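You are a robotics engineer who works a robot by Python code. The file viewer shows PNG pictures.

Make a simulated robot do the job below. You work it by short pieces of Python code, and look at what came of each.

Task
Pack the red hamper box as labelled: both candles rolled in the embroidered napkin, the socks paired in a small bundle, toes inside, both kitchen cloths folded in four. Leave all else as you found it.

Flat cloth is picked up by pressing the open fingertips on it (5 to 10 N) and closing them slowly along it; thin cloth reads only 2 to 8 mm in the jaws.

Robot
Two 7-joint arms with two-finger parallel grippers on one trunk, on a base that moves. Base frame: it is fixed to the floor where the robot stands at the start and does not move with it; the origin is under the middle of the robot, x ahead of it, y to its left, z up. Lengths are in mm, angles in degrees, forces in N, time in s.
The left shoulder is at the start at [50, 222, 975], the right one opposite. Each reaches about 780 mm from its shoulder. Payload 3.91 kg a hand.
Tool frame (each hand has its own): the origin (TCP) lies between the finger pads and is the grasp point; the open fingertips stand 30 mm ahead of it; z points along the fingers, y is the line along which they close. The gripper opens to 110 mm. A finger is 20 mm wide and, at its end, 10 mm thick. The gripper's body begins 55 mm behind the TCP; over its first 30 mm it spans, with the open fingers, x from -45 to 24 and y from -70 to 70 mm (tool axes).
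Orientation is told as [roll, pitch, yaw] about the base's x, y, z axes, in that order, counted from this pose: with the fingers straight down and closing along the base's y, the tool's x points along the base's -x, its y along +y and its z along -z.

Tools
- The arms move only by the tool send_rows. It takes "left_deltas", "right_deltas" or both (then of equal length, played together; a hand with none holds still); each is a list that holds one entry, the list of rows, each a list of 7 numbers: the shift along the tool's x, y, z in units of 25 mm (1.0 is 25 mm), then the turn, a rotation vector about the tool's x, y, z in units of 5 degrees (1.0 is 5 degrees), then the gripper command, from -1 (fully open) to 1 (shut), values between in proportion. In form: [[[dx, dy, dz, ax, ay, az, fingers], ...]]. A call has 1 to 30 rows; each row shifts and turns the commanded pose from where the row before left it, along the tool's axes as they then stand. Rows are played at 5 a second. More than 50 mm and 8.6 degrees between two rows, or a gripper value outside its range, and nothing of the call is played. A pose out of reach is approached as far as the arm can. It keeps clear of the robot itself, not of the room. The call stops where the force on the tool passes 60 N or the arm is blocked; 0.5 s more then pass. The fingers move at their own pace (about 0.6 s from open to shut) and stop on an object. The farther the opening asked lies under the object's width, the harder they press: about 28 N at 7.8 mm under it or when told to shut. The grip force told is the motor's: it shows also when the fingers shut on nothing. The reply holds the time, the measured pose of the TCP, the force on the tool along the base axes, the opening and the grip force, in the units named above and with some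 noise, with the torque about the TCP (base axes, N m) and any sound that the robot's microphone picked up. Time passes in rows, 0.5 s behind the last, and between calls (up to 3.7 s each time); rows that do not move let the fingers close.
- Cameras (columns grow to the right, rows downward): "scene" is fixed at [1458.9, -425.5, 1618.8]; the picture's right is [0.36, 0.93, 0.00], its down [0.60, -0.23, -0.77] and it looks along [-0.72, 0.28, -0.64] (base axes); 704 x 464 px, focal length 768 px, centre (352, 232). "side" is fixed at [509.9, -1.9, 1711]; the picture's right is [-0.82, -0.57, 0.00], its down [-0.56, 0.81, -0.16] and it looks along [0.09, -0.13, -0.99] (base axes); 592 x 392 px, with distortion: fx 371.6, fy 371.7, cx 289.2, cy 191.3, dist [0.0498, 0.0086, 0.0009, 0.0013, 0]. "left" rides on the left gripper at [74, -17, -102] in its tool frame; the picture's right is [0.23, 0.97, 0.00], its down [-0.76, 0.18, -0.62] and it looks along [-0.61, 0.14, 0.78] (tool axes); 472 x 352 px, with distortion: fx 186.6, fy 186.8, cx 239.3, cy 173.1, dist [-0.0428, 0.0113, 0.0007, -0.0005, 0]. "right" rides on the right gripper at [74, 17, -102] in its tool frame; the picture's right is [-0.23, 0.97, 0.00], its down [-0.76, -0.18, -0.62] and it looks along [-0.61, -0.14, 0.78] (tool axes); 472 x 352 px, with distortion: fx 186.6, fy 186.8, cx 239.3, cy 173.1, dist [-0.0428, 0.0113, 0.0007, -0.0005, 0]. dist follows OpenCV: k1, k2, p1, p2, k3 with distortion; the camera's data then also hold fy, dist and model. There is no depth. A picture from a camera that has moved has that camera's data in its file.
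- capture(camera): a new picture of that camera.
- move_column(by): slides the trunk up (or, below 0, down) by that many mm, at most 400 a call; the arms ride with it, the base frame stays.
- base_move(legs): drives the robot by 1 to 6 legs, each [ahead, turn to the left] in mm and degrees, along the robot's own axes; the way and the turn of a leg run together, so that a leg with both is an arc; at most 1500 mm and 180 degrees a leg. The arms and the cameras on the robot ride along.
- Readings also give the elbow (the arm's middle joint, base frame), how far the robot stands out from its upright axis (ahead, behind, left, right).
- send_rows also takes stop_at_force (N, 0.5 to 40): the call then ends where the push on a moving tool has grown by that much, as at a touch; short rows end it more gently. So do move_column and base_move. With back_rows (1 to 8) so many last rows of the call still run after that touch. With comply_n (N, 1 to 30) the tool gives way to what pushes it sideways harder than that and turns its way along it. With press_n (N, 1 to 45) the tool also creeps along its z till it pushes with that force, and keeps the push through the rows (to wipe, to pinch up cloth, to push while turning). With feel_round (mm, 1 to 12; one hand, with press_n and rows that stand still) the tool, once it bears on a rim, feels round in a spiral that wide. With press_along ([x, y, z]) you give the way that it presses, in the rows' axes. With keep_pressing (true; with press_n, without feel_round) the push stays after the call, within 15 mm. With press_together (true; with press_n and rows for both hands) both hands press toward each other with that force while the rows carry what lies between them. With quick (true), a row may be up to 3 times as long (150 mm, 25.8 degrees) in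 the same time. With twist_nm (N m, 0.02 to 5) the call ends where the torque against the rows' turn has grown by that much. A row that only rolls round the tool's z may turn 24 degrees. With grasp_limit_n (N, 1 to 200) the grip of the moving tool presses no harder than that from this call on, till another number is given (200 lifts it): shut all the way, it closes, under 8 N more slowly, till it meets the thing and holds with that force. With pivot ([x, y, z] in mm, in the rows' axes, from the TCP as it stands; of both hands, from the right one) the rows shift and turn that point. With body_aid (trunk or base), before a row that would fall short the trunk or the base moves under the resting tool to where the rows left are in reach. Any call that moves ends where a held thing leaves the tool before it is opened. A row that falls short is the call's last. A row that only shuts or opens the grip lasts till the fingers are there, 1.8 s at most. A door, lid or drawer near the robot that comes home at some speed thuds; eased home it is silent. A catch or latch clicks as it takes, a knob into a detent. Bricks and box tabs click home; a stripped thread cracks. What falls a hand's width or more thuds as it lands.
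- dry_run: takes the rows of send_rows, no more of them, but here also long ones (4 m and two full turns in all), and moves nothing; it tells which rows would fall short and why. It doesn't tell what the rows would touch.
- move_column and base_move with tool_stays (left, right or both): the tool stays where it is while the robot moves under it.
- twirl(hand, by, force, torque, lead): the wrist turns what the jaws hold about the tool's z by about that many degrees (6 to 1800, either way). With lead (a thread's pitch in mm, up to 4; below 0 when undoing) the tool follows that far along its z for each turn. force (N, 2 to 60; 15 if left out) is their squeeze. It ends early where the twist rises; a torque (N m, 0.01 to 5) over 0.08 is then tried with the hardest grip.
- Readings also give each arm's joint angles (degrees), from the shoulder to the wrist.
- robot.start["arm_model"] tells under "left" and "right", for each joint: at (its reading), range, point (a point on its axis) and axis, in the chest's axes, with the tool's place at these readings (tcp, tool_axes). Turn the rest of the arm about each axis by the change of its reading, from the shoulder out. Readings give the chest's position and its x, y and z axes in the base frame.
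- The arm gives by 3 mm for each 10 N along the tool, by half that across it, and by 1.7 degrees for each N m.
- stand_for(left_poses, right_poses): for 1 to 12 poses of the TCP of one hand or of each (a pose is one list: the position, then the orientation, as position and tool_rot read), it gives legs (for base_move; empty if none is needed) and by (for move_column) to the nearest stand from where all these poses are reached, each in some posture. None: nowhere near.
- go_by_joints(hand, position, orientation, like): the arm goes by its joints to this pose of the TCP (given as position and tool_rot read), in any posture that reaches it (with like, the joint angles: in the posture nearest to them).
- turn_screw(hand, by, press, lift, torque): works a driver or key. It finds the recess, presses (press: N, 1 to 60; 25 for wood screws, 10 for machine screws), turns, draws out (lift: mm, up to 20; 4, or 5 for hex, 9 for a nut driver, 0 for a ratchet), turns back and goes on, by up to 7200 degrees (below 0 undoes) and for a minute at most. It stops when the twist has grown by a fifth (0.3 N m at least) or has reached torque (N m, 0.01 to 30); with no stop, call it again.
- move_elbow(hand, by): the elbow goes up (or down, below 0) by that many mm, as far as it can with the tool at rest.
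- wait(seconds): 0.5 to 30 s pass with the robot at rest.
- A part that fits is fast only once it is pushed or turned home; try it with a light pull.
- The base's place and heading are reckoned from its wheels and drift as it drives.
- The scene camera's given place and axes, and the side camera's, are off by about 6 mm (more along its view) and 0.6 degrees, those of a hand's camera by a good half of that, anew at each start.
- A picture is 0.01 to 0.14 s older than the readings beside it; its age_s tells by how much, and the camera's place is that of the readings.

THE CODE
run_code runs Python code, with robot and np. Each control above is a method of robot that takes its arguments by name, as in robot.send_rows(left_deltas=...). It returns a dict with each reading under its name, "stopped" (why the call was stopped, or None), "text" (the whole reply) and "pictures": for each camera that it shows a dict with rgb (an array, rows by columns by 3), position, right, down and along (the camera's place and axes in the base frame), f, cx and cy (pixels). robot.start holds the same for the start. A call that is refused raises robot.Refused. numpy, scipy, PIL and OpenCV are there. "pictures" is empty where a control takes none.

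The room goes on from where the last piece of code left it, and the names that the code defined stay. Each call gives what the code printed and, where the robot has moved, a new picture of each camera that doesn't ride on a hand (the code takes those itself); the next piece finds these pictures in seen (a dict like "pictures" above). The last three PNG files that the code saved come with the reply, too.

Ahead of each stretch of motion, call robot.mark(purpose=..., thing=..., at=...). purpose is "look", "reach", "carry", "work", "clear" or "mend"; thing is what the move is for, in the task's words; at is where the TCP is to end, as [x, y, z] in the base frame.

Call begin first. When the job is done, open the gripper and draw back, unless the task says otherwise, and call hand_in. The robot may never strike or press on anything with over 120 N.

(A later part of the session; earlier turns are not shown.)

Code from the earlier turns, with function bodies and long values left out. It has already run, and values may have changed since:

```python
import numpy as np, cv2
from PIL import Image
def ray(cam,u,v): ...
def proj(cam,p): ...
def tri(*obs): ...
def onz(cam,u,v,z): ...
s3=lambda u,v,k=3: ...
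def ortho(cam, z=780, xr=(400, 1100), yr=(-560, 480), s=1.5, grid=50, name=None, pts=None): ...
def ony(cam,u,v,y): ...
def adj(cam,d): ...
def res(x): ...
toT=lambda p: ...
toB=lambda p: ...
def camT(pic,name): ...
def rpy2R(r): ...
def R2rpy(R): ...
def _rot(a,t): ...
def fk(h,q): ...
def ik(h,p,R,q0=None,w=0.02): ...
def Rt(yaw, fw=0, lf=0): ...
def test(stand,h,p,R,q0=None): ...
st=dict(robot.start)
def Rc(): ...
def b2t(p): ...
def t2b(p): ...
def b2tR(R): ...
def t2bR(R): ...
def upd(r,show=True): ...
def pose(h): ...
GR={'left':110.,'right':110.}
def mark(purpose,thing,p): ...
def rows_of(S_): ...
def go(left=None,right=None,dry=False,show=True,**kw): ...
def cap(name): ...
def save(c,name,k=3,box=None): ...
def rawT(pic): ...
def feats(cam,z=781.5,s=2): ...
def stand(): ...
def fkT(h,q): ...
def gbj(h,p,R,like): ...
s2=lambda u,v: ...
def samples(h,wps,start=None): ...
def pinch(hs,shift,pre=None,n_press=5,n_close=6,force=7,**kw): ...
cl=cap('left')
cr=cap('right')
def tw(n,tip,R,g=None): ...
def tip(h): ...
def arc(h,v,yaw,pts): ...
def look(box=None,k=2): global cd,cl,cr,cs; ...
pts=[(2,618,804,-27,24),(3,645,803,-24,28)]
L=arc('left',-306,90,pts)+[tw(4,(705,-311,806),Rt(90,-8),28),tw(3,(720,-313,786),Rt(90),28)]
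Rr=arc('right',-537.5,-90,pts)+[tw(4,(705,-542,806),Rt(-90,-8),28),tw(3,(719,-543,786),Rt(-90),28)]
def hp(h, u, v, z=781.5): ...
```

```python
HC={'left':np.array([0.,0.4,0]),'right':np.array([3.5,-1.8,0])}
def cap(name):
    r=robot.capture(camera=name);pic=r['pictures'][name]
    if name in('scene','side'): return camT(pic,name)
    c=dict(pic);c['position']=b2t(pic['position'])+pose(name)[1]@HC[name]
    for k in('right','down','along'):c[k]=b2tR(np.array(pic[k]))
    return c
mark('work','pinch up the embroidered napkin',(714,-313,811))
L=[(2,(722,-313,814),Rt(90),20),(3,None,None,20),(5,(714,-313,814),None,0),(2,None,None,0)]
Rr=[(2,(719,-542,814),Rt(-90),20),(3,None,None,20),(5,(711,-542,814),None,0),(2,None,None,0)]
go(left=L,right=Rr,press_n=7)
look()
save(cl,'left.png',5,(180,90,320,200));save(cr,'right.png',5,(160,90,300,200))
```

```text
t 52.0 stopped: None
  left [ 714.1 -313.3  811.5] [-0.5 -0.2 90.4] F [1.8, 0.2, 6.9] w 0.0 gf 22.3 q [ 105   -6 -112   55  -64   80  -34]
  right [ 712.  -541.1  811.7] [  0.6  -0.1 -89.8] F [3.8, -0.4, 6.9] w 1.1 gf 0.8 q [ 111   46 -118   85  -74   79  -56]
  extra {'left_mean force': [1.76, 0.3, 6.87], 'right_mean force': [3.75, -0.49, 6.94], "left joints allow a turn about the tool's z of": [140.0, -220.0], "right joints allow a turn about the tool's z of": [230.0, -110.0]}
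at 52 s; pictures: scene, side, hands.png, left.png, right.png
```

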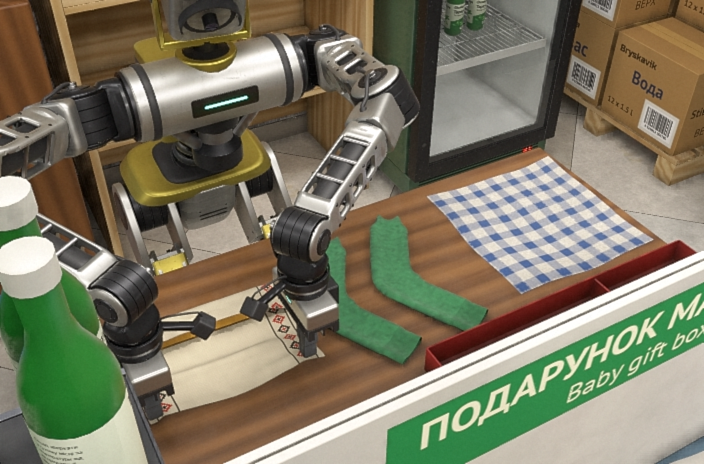

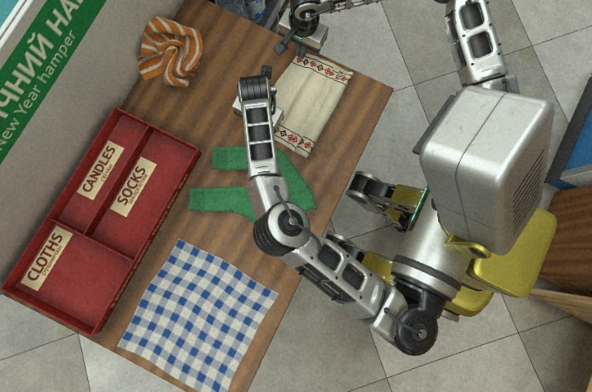

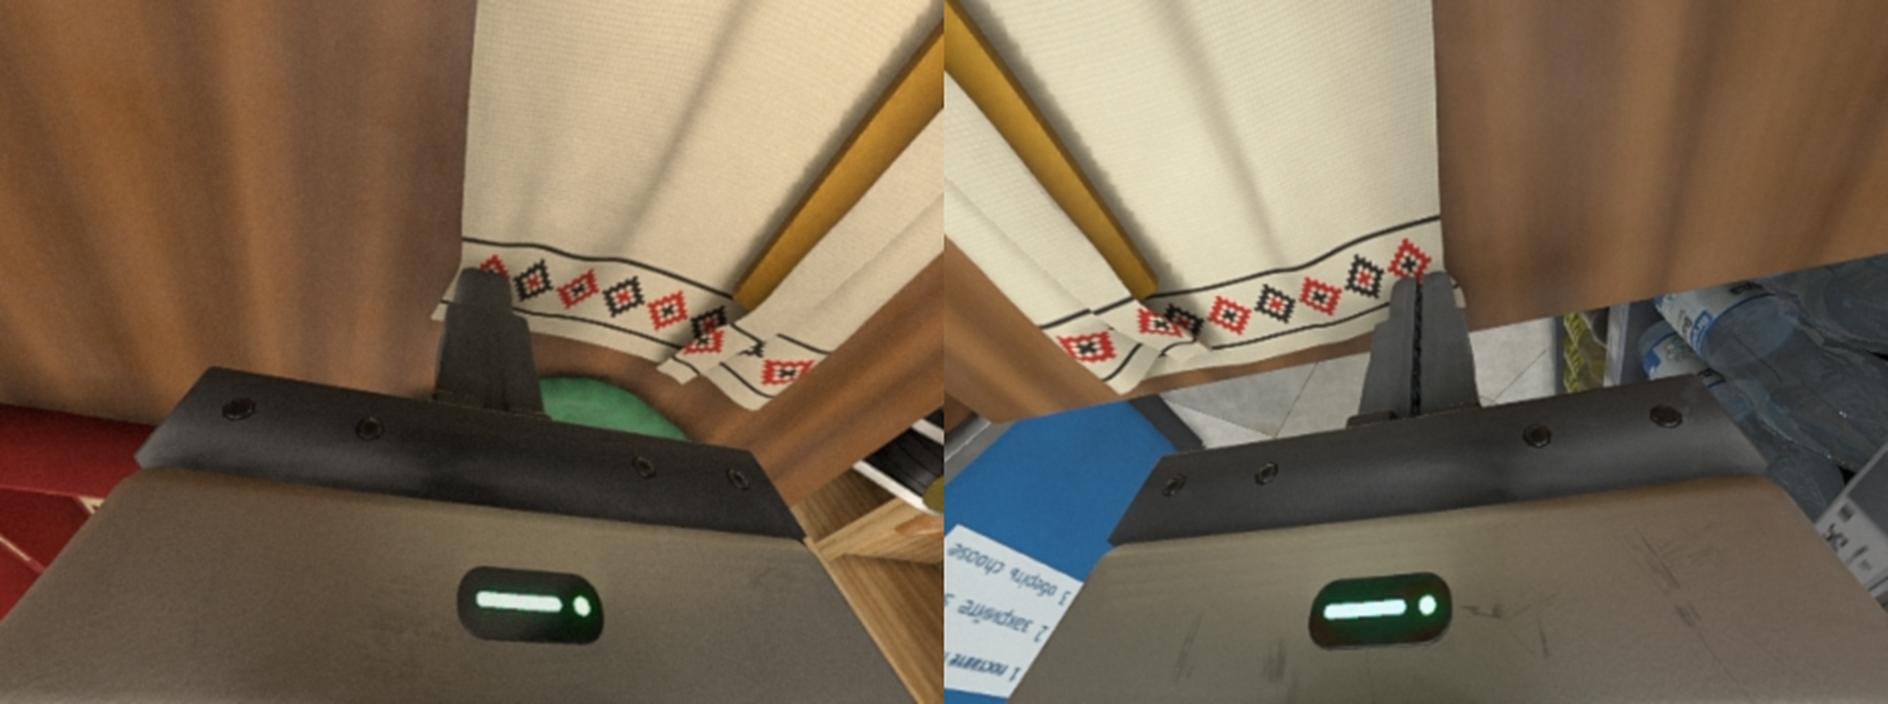

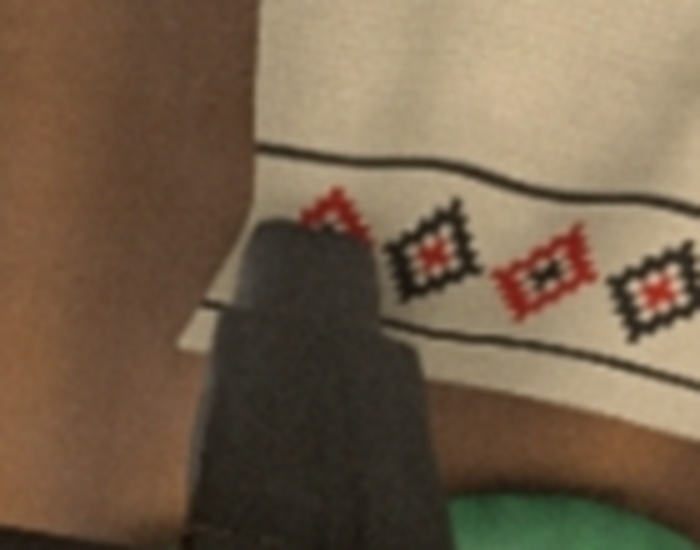

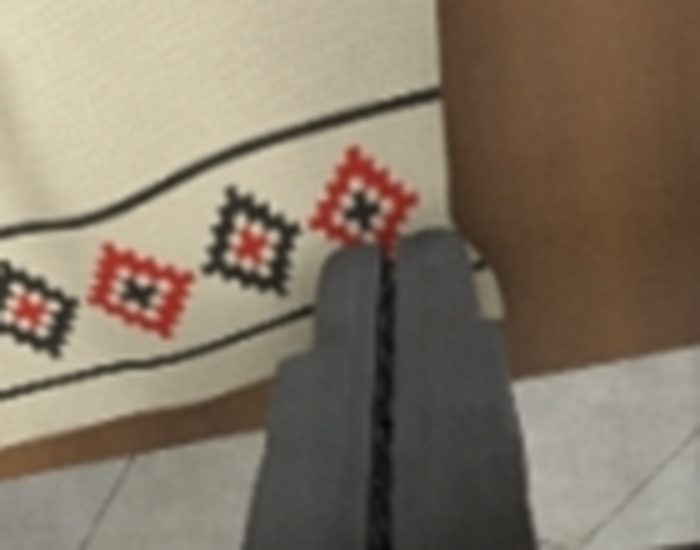

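```python
mark('mend','far edge of the embroidered napkin',(710,-313,816))
go(left=[(2,(714,-313,818),Rt(90),0),(3,(710,-313,816),None,32)],right=[(2,(712,-541,818),Rt(-90),0),(3,(707,-541,816),None,32)])
look()
```

```text
t 53.3 stopped: None
  left [ 709.  -312.7  812.2] [ 0.1  0.3 90. ] F [1.1, 0.2, 0.1] w 32.3 gf 0.1 q [ 105   -5 -112   57  -64   79  -34]
  right [ 706.2 -541.6  812. ] [ -0.4   0.  -90.1] F [-0.4, 0.5, 0.0] w 32.3 gf 0.1 q [ 112   47 -118   86  -74   80  -55]
  extra {"left joints allow a turn about the tool's z of": [140.0, -220.0], "right joints allow a turn about the tool's z of": [230.0, -110.0]}
at 53 s; pictures: scene, side, hands.png
```

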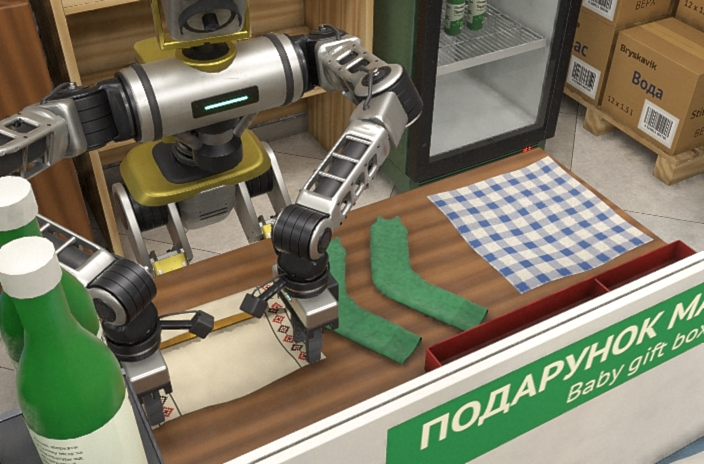

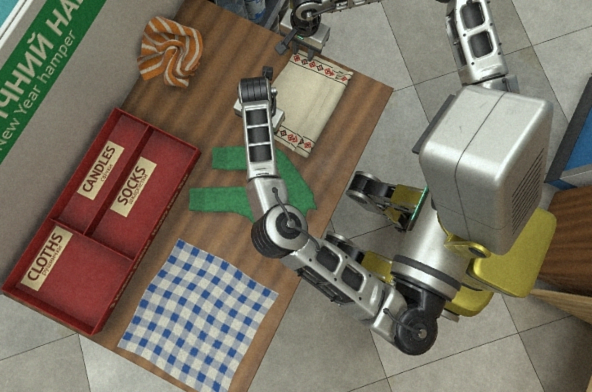

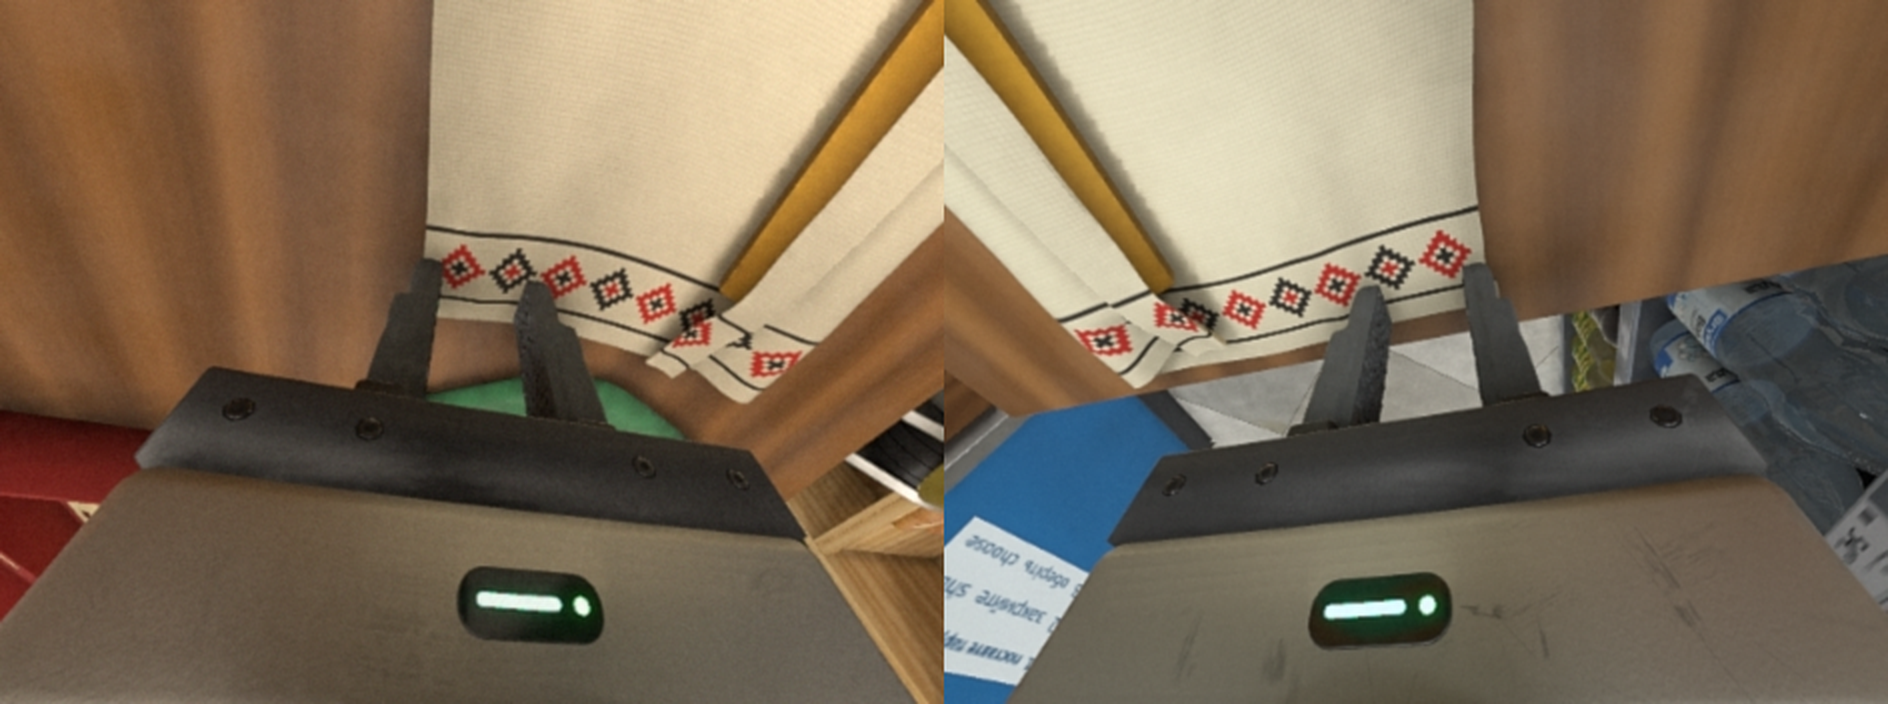

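```python
_samples=samples
def cmd(h):
    p,R=pose(h);f=b2tR(np.array(st[h+'_force'],float));a=-f@R[:,2]
    return (p+R[:,2]*0.5*a if a>3.5 else p),R
def samples(h,wps,start=None):
    return _samples(h,wps,(*cmd(h),GR[h]) if start is None else start)
mark('work','pinch up the embroidered napkin',(703,-313,811))
L=[(1,(712,-313,812.5),Rt(90),32),(3,None,None,32),(7,(703,-313,812.5),None,0),(2,None,None,0)]
Rr=[(1,(711,-541,812.5),Rt(-90),32),(3,None,None,32),(7,(702,-541,812.5),None,0),(2,None,None,0)]
go(left=L,right=Rr,press_n=7)
look()
```

```text
t 61.1 stopped: None
  left [ 704.5 -313.3  811.6] [-0.1  0.  89.9] F [3.3, -0.9, 6.2] w 2.9 gf 3.4 q [ 105   -5 -112   58  -64   79  -32]
  right [ 702.1 -540.2  811.6] [  0.2   0.1 -89.9] F [-0.6, 1.1, 7.4] w 2.6 gf 6.5 q [ 112   48 -118   87  -75   80  -55]
  extra {'left_mean force': [3.35, -0.14, 7.63], 'right_mean force': [-0.56, 1.01, 6.84], "left joints allow a turn about the tool's z of": [140.0, -220.0], "right joints allow a turn about the tool's z of": [230.0, -110.0]}
at 61 s; pictures: scene, side, hands.png
```

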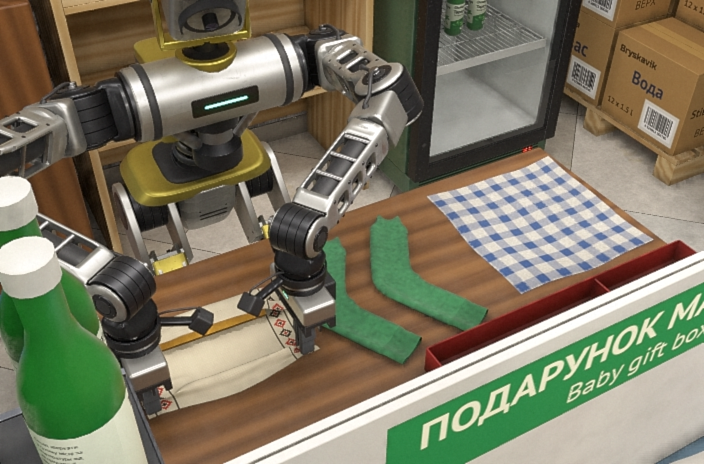

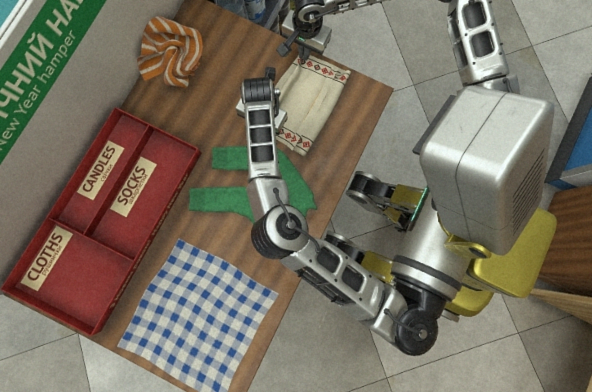

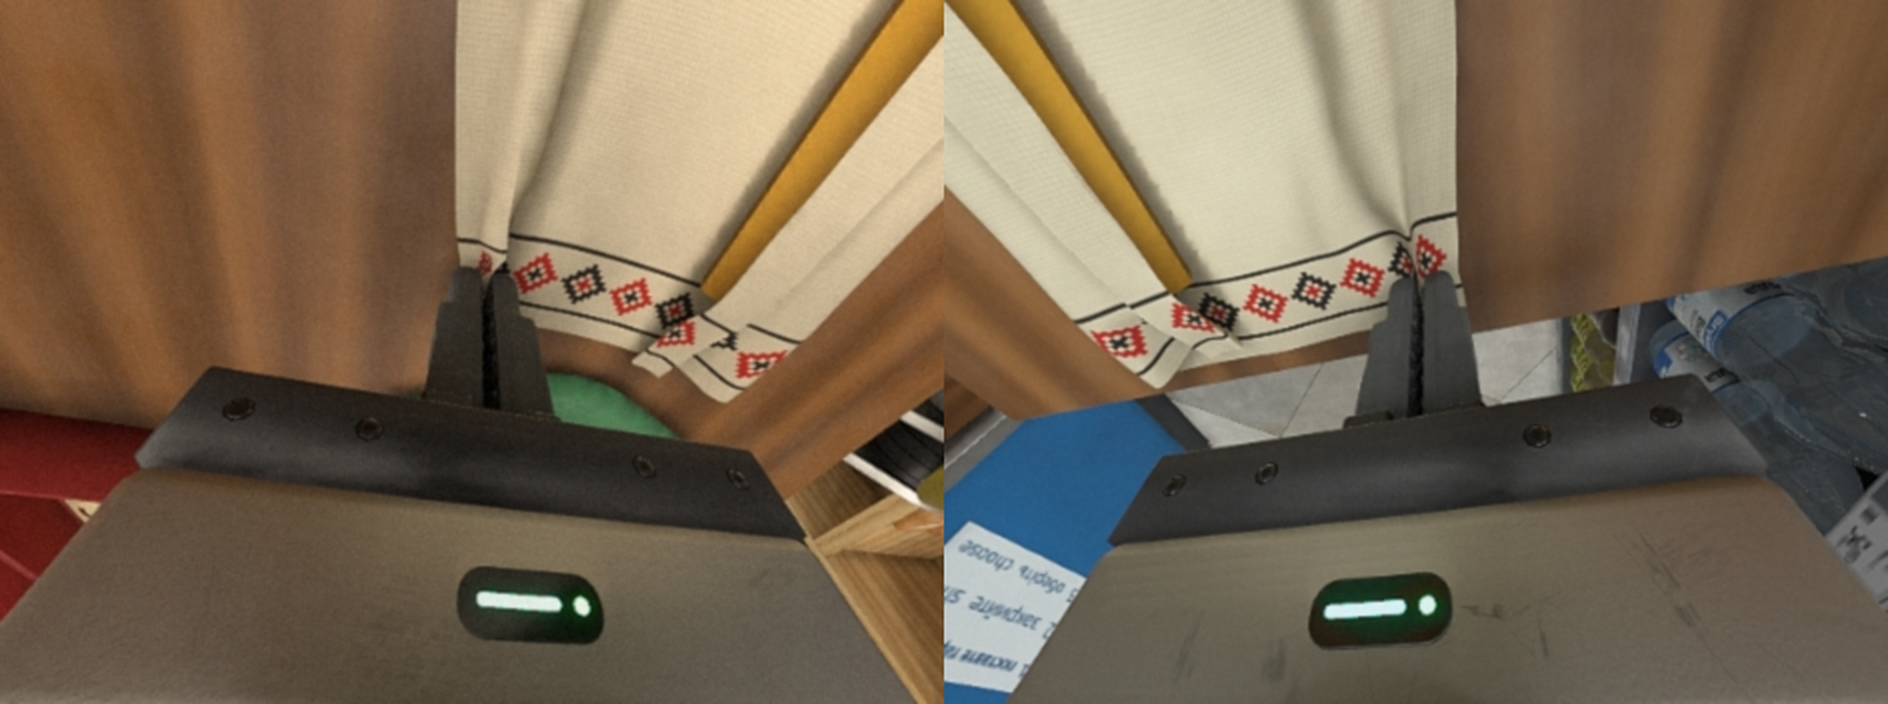

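```python
pts=[(2,703,780,0,0),(3,692,815,0,0),(3,660,850,4,0),(3,612,860,8,0),(3,565,838,12,0),(3,541,805,15,0),(2,537,792,15,0),(1,537,792,15,0)]
L=arc('left',-312,90,pts);Rr=arc('right',-541.5,-90,pts)
go(left=L,right=Rr,dry=True)
mark('work','roll the embroidered napkin round the candles',L[-1][1])
go(left=L,right=Rr)
look((80,220,380,464),4)
```

```text
every row is in reach
t 65.3 stopped: None
  left [ 527.7 -311.5  820.9] [-14.5   0.   89.9] F [0.5, 0.5, 0.6] w 2.2 gf 28.0 q [ 125    0 -111  113  -78   63   16]
  right [ 528.6 -542.   821.1] [ 14.6   0.  -90.1] F [0.1, -1.0, -0.1] w 2.6 gf 6.7 q [ 124   82 -118  141  -95   83  -31]
  extra {"left joints allow a turn about the tool's z of": [190.0, -180.0], "right joints allow a turn about the tool's z of": [200.0, -140.0]}
at 65 s; pictures: scene, side, hands.png, scene.png
```

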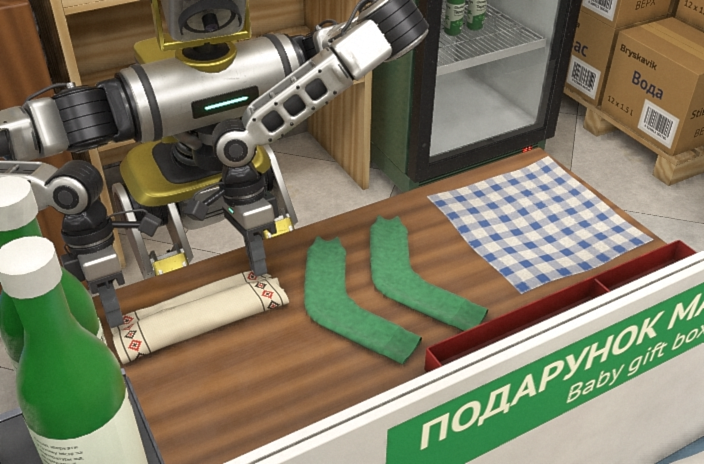

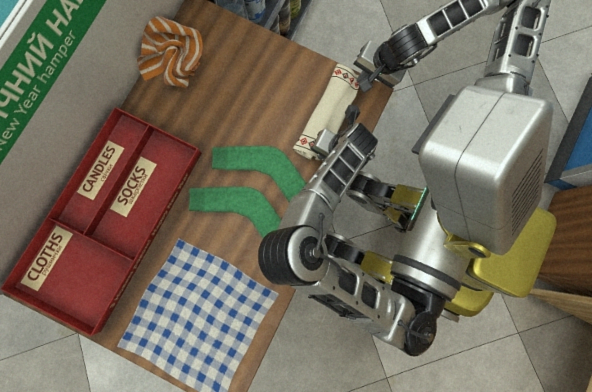

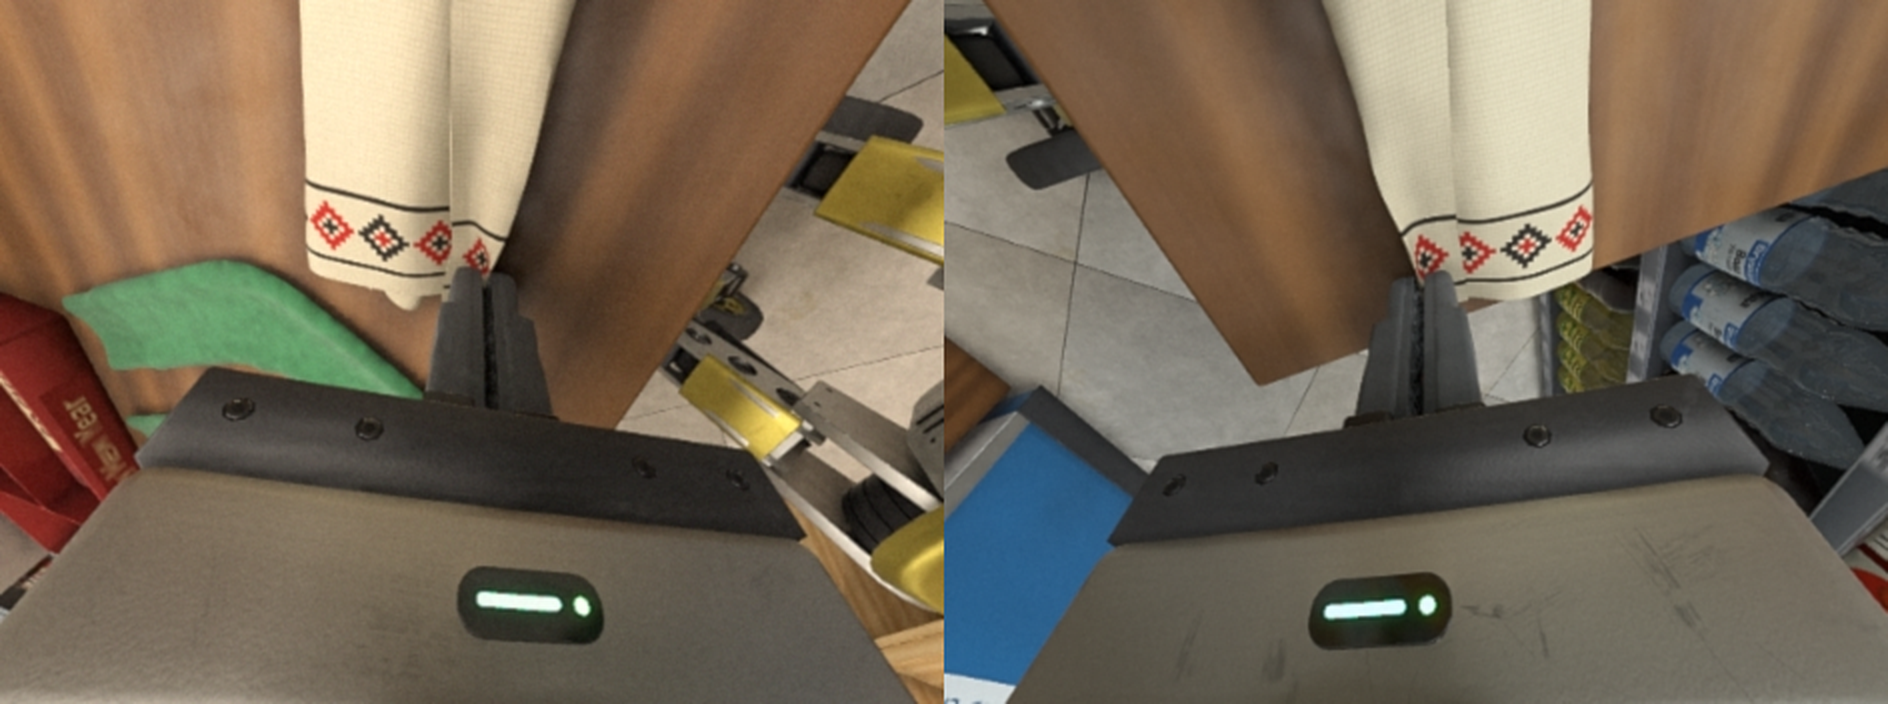

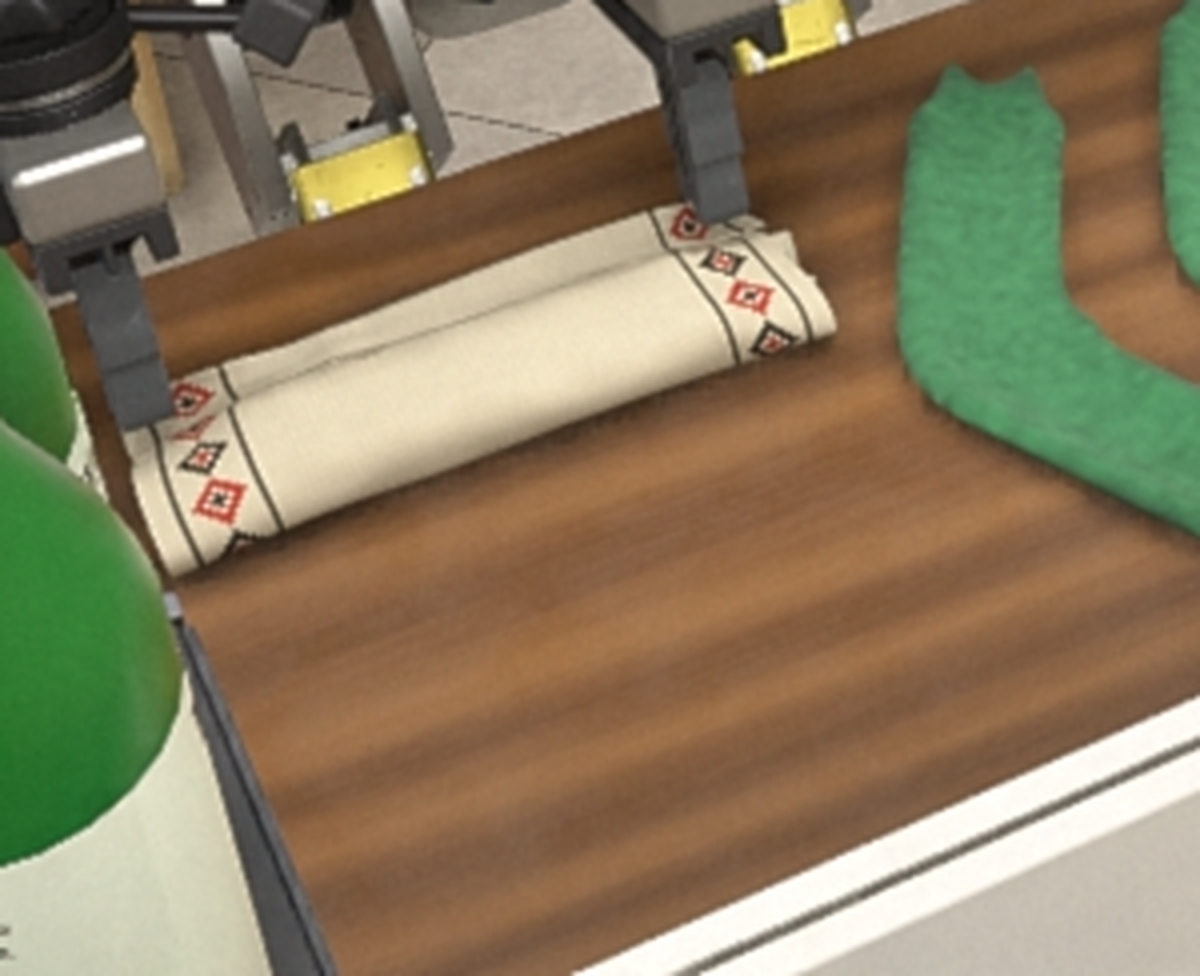

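```python
for z in(785,795,805,812):
    print(z,'tab edge L',hp('left',449,0,z).round(),hp('left',450,200,z).round(),'R',hp('right',1446,0,z).round(),hp('right',1455,210,z).round(),'scene',onz(cs,80+450/4,220+332/4,z).round())
    print('   fold L',hp('left',575,0,z).round(),'R',hp('right',1322,0,z).round(),'scene',onz(cs,80+440/4,220+275/4,z).round(),' far side L',hp('left',299,0,z).round(),'R',hp('right',1591,0,z).round())
ortho(cd,z=800,xr=(470,680),yr=(-600,-250),s=3,grid=20,name='o.png')
```

```text
785 tab edge L [ 566. -397.  785.] [ 555. -341.  785.] R [ 564. -455.  785.] [ 555. -516.  785.] scene [ 546. -429.  785.]
   fold L [ 531. -404.  785.] R [ 529. -448.  785.] scene [ 514. -422.  785.]  far side L [ 615. -388.  785.] R [ 611. -465.  785.]
795 tab edge L [ 563. -396.  795.] [ 553. -345.  795.] R [ 561. -456.  795.] [ 553. -512.  795.] scene [ 556. -432.  795.]
   fold L [ 530. -403.  795.] R [ 529. -450.  795.] scene [ 525. -425.  795.]  far side L [ 608. -388.  795.] R [ 605. -465.  795.]
805 tab edge L [ 559. -396.  805.] [ 550. -348.  805.] R [ 558. -457.  805.] [ 550. -509.  805.] scene [ 566. -434.  805.]
   fold L [ 529. -402.  805.] R [ 528. -451.  805.] scene [ 535. -427.  805.]  far side L [ 601. -388.  805.] R [ 598. -465.  805.]
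812 tab edge L [ 557. -395.  812.] [ 548. -350.  812.] R [ 555. -458.  812.] [ 548. -506.  812.] scene [ 573. -436.  812.]
   fold L [ 529. -401.  812.] R [ 527. -452.  812.] scene [ 542. -429.  812.]  far side L [ 596. -387.  812.] R [ 593. -465.  812.]
at 65 s; pictures: o.png
```

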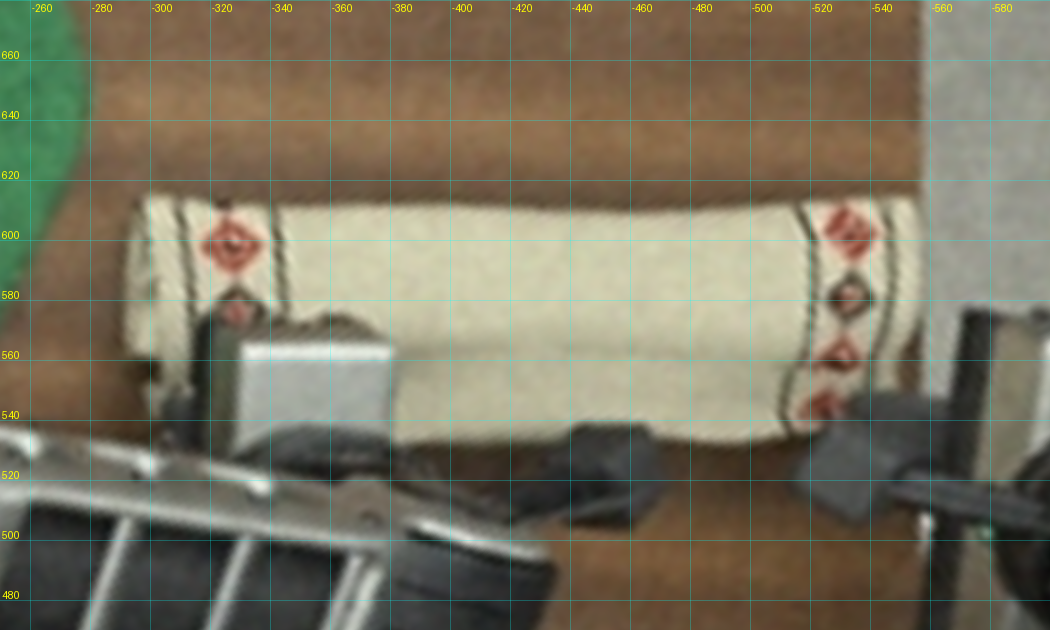

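```python
pts=[(2,540,787,15,0),(2,530,787,15,22),(3,505,788,12,22),(2,500,812,8,22)]
L=arc('left',-312,90,pts);Rr=arc('right',-541.5,-90,pts)
for i in(1,2,3):
    n,p,R,g=Rr[i];Rr[i]=tw(n,(pts[i][1],-541.5,pts[i][2]),Rt(-90,[15,10,0,0][i]),g)
go(left=L,right=Rr,dry=True)
mark('clear','embroidered napkin',L[-1][1])
go(left=L,right=Rr)
look((80,220,380,464),4)
```

```text
every row is in reach
t 67.5 stopped: None
  left [ 495.5 -312.1  842.5] [-8.4  0.  90.1] F [1.5, -0.3, 0.3] w 21.6 gf 0.2 q [ 126    2 -106  114  -69   66   13]
  right [ 500.1 -541.7  842.2] [  0.2   0.1 -90.1] F [-0.1, 0.1, 0.3] w 21.8 gf 0.0 q [ 130   78 -119  136  -77   92  -33]
  extra {"left joints allow a turn about the tool's z of": [190.0, -190.0], "right joints allow a turn about the tool's z of": [200.0, -140.0]}
at 68 s; pictures: scene, side, hands.png, scene.png
```

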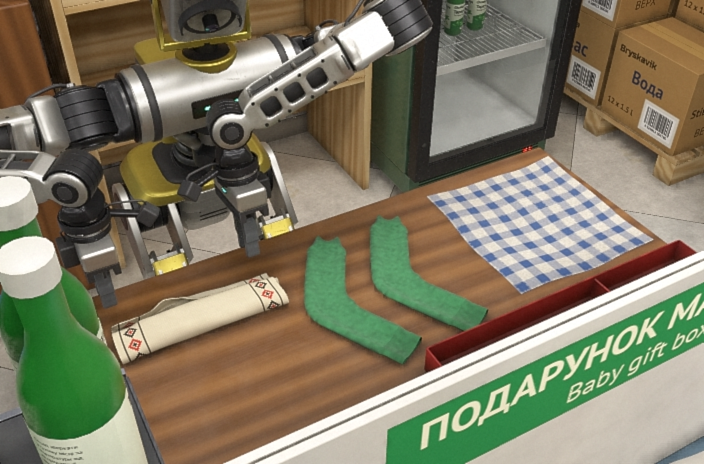

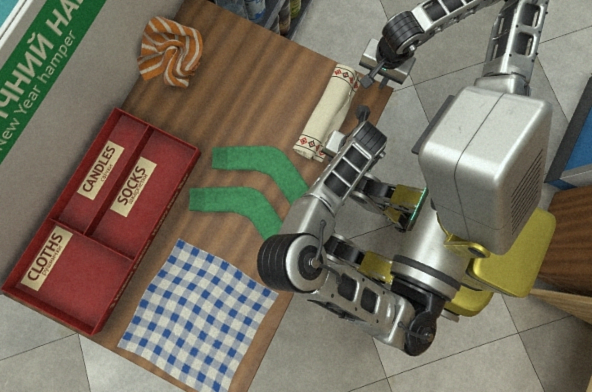

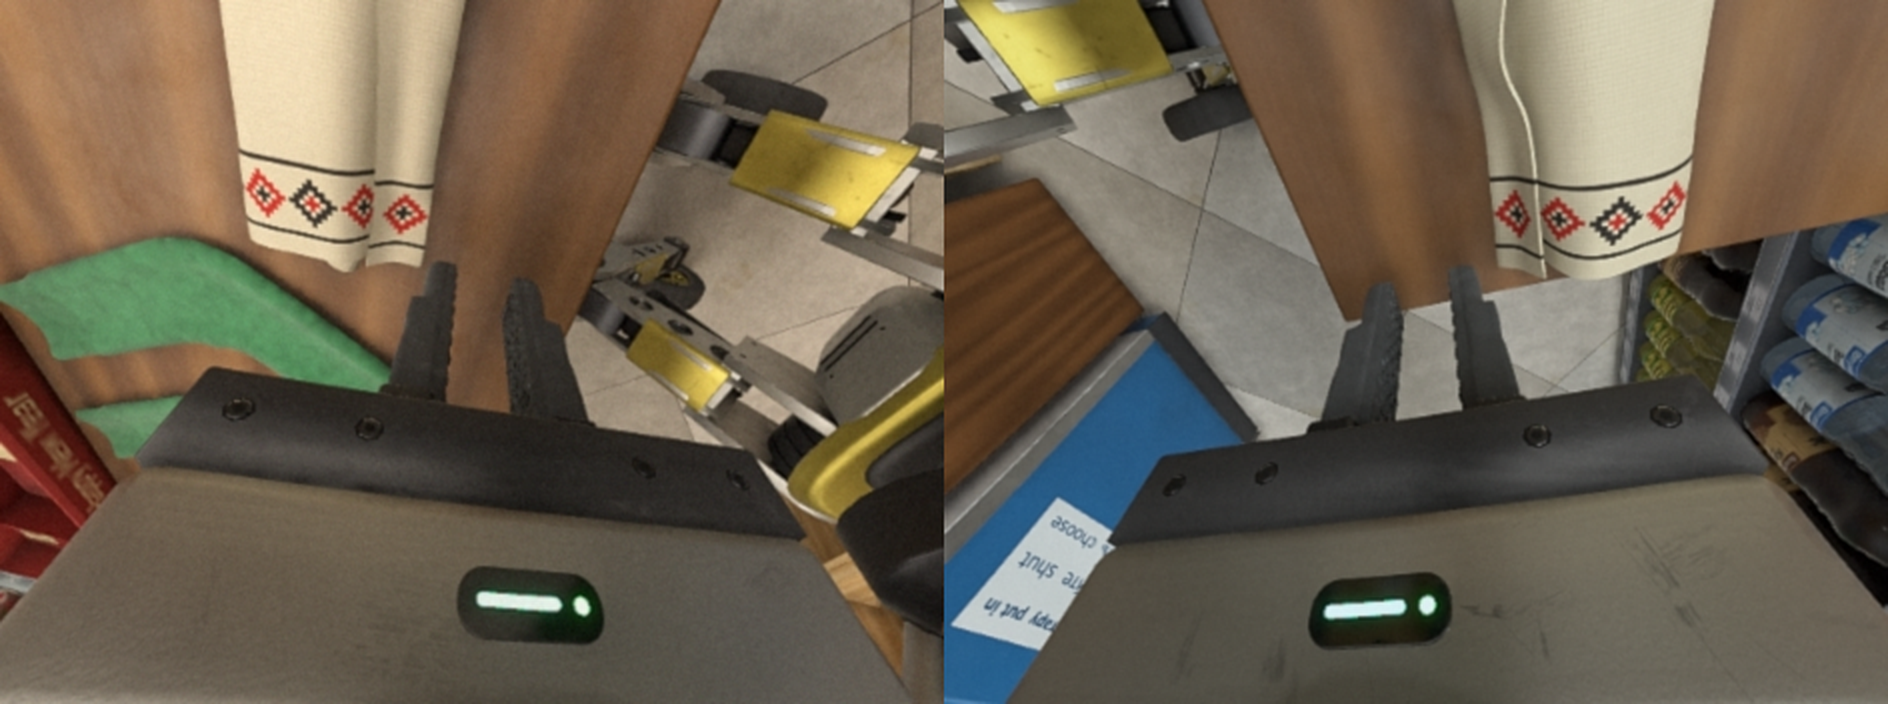

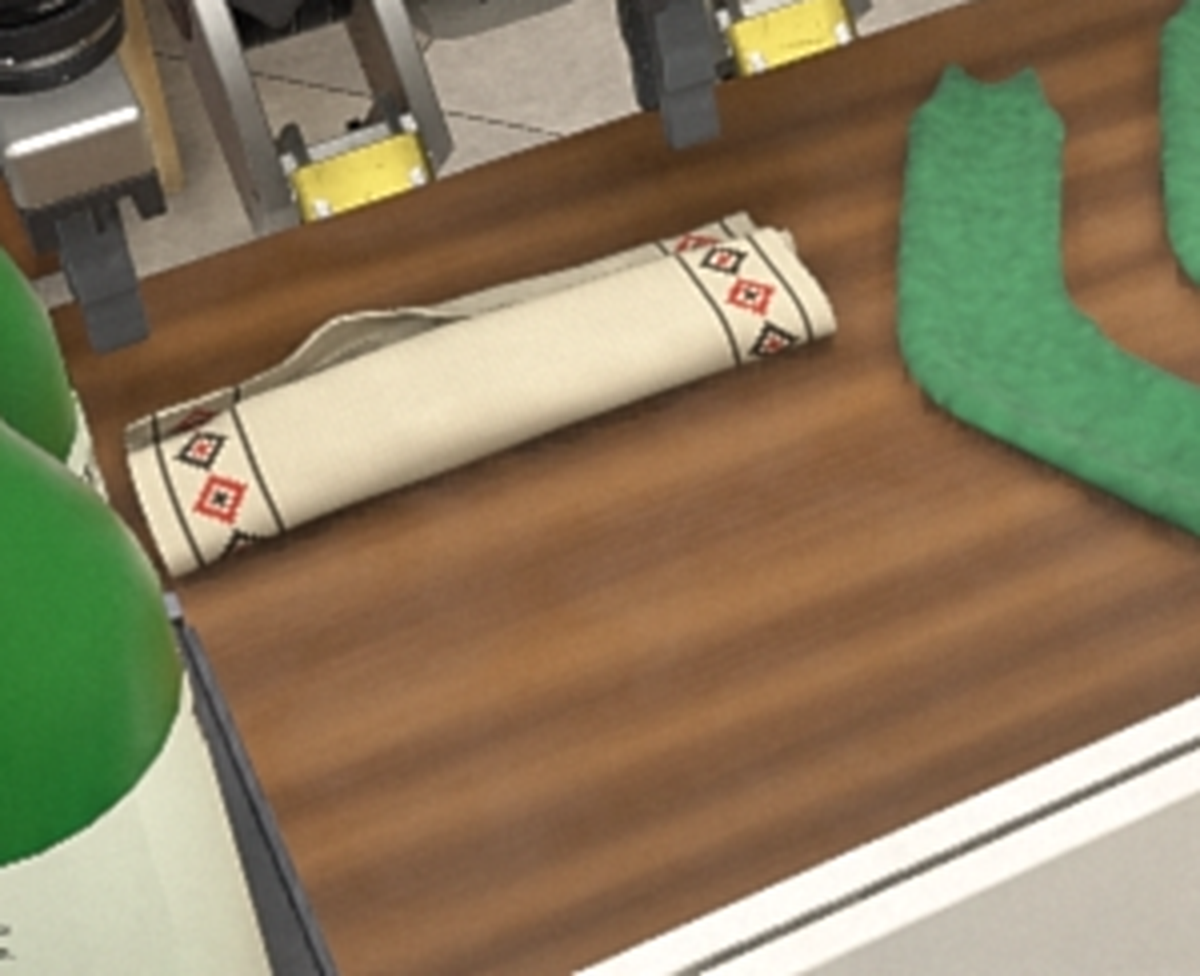

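```python
def sc(u,v,box=(80,220),k=4): return (box[0]+(u+.5)/k-.5,box[1]+(v+.5)/k-.5)
print(tri((cr,*s2(1500-944,50)),(cs,*sc(335,318))))
print(tri((cr,*s2(1546-944,277)),(cs,*sc(125,427))))
print(tri((cl,*s2(366,264)),(cs,*sc(746,212))))
for z in(790,800,810): print(z,hp('left',378,0,z).round(),onz(cs,*sc(560,275),z).round(),'| near',hp('left',463,0,z).round(),hp('right',1452,0,z).round(),'| far',hp('left',220,0,z).round(),hp('right',1712,0,z).round())
ortho(cd,z=800,xr=(470,680),yr=(-600,-250),s=3,grid=20,name='o.png')
```

```text
(array([ 538.53669128, -469.79415191,  805.8658348 ]), [0.1, 0.1])
(array([ 550.38686807, -552.88511313,  799.68760406]), [0.0, 0.0])
(array([ 550.86784261, -306.89789764,  800.97962831]), [2.2, 2.2])
790 [ 556. -394.  790.] [ 540. -383.  790.] | near [ 529. -400.  790.] [ 528. -454.  790.] | far [ 611. -383.  790.] [ 607. -472.  790.]
800 [ 552. -394.  800.] [ 550. -386.  800.] | near [ 527. -399.  800.] [ 527. -455.  800.] | far [ 604. -383.  800.] [ 601. -472.  800.]
810 [ 549. -393.  810.] [ 561. -389.  810.] | near [ 525. -398.  810.] [ 526. -456.  810.] | far [ 597. -383.  810.] [ 595. -471.  810.]
at 68 s; pictures: o.png
```

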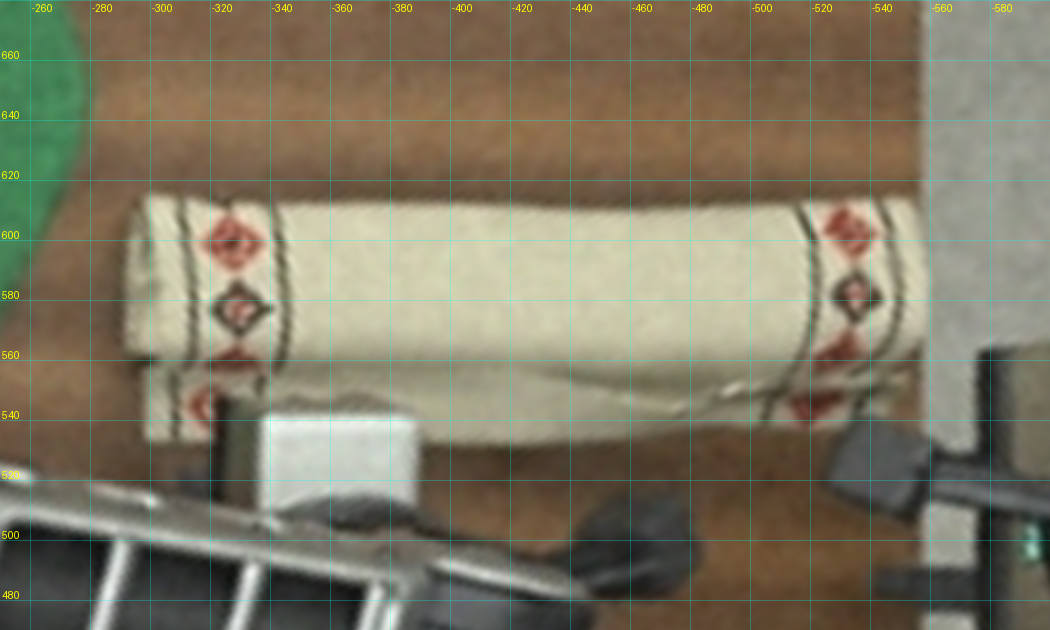

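```python
Rr=[(3,(515,-590,880),None,30),(8,(690,-640,930),Rt(-110),40)]
L=[(3,(500,-315,855),Rt(90),40),tw(8,(513,-466,822),Rt(90),60),tw(3,(513,-470,797),Rt(90)),tw(3,(494,-466,787),Rt(90)),tw(3,(474,-456,784),Rt(90))]
go(left=L,right=Rr,dry=True)
mark('work','flatten the hem of the embroidered napkin',L[-1][1])
go(left=L,right=Rr)
look((80,220,380,464),4)
```

```text
left hand would fall short: row 12, 14 (row 12: joint 2 at its end (1 is at the shoulder); short by 4.0 mm and 0.0 degrees; the last pose is in reach with the trunk moved by 100.0 mm; with body_aid the robot looks for a place from which the rows are in reach)
t 70.8 stopped: None
  left [ 515.4 -463.5  848.9] [ 0.4  0.2 90.5] F [1.2, -0.1, 0.0] w 59.6 gf 0.1 q [106 -23 -92  70 -74  87   2]
  right [ 690.  -639.7  929.6] [  -0.1    0.  -109.6] F [0.5, 1.6, -1.1] w 40.9 gf 0.1 q [ 124   55 -115   77  -72   98  -51]
  extra {'left hand out of reach, approached as far as the arm can': 'row 12 (row 12: joint 2 at its end (1 is at the shoulder); short by 4.0 mm and 0.0 degrees)', "left joints allow a turn about the tool's z of": [170.0, -170.0], "right joints allow a turn about the tool's z of": [230.0, -120.0]}
at 71 s; pictures: scene, side, hands.png, scene.png
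```

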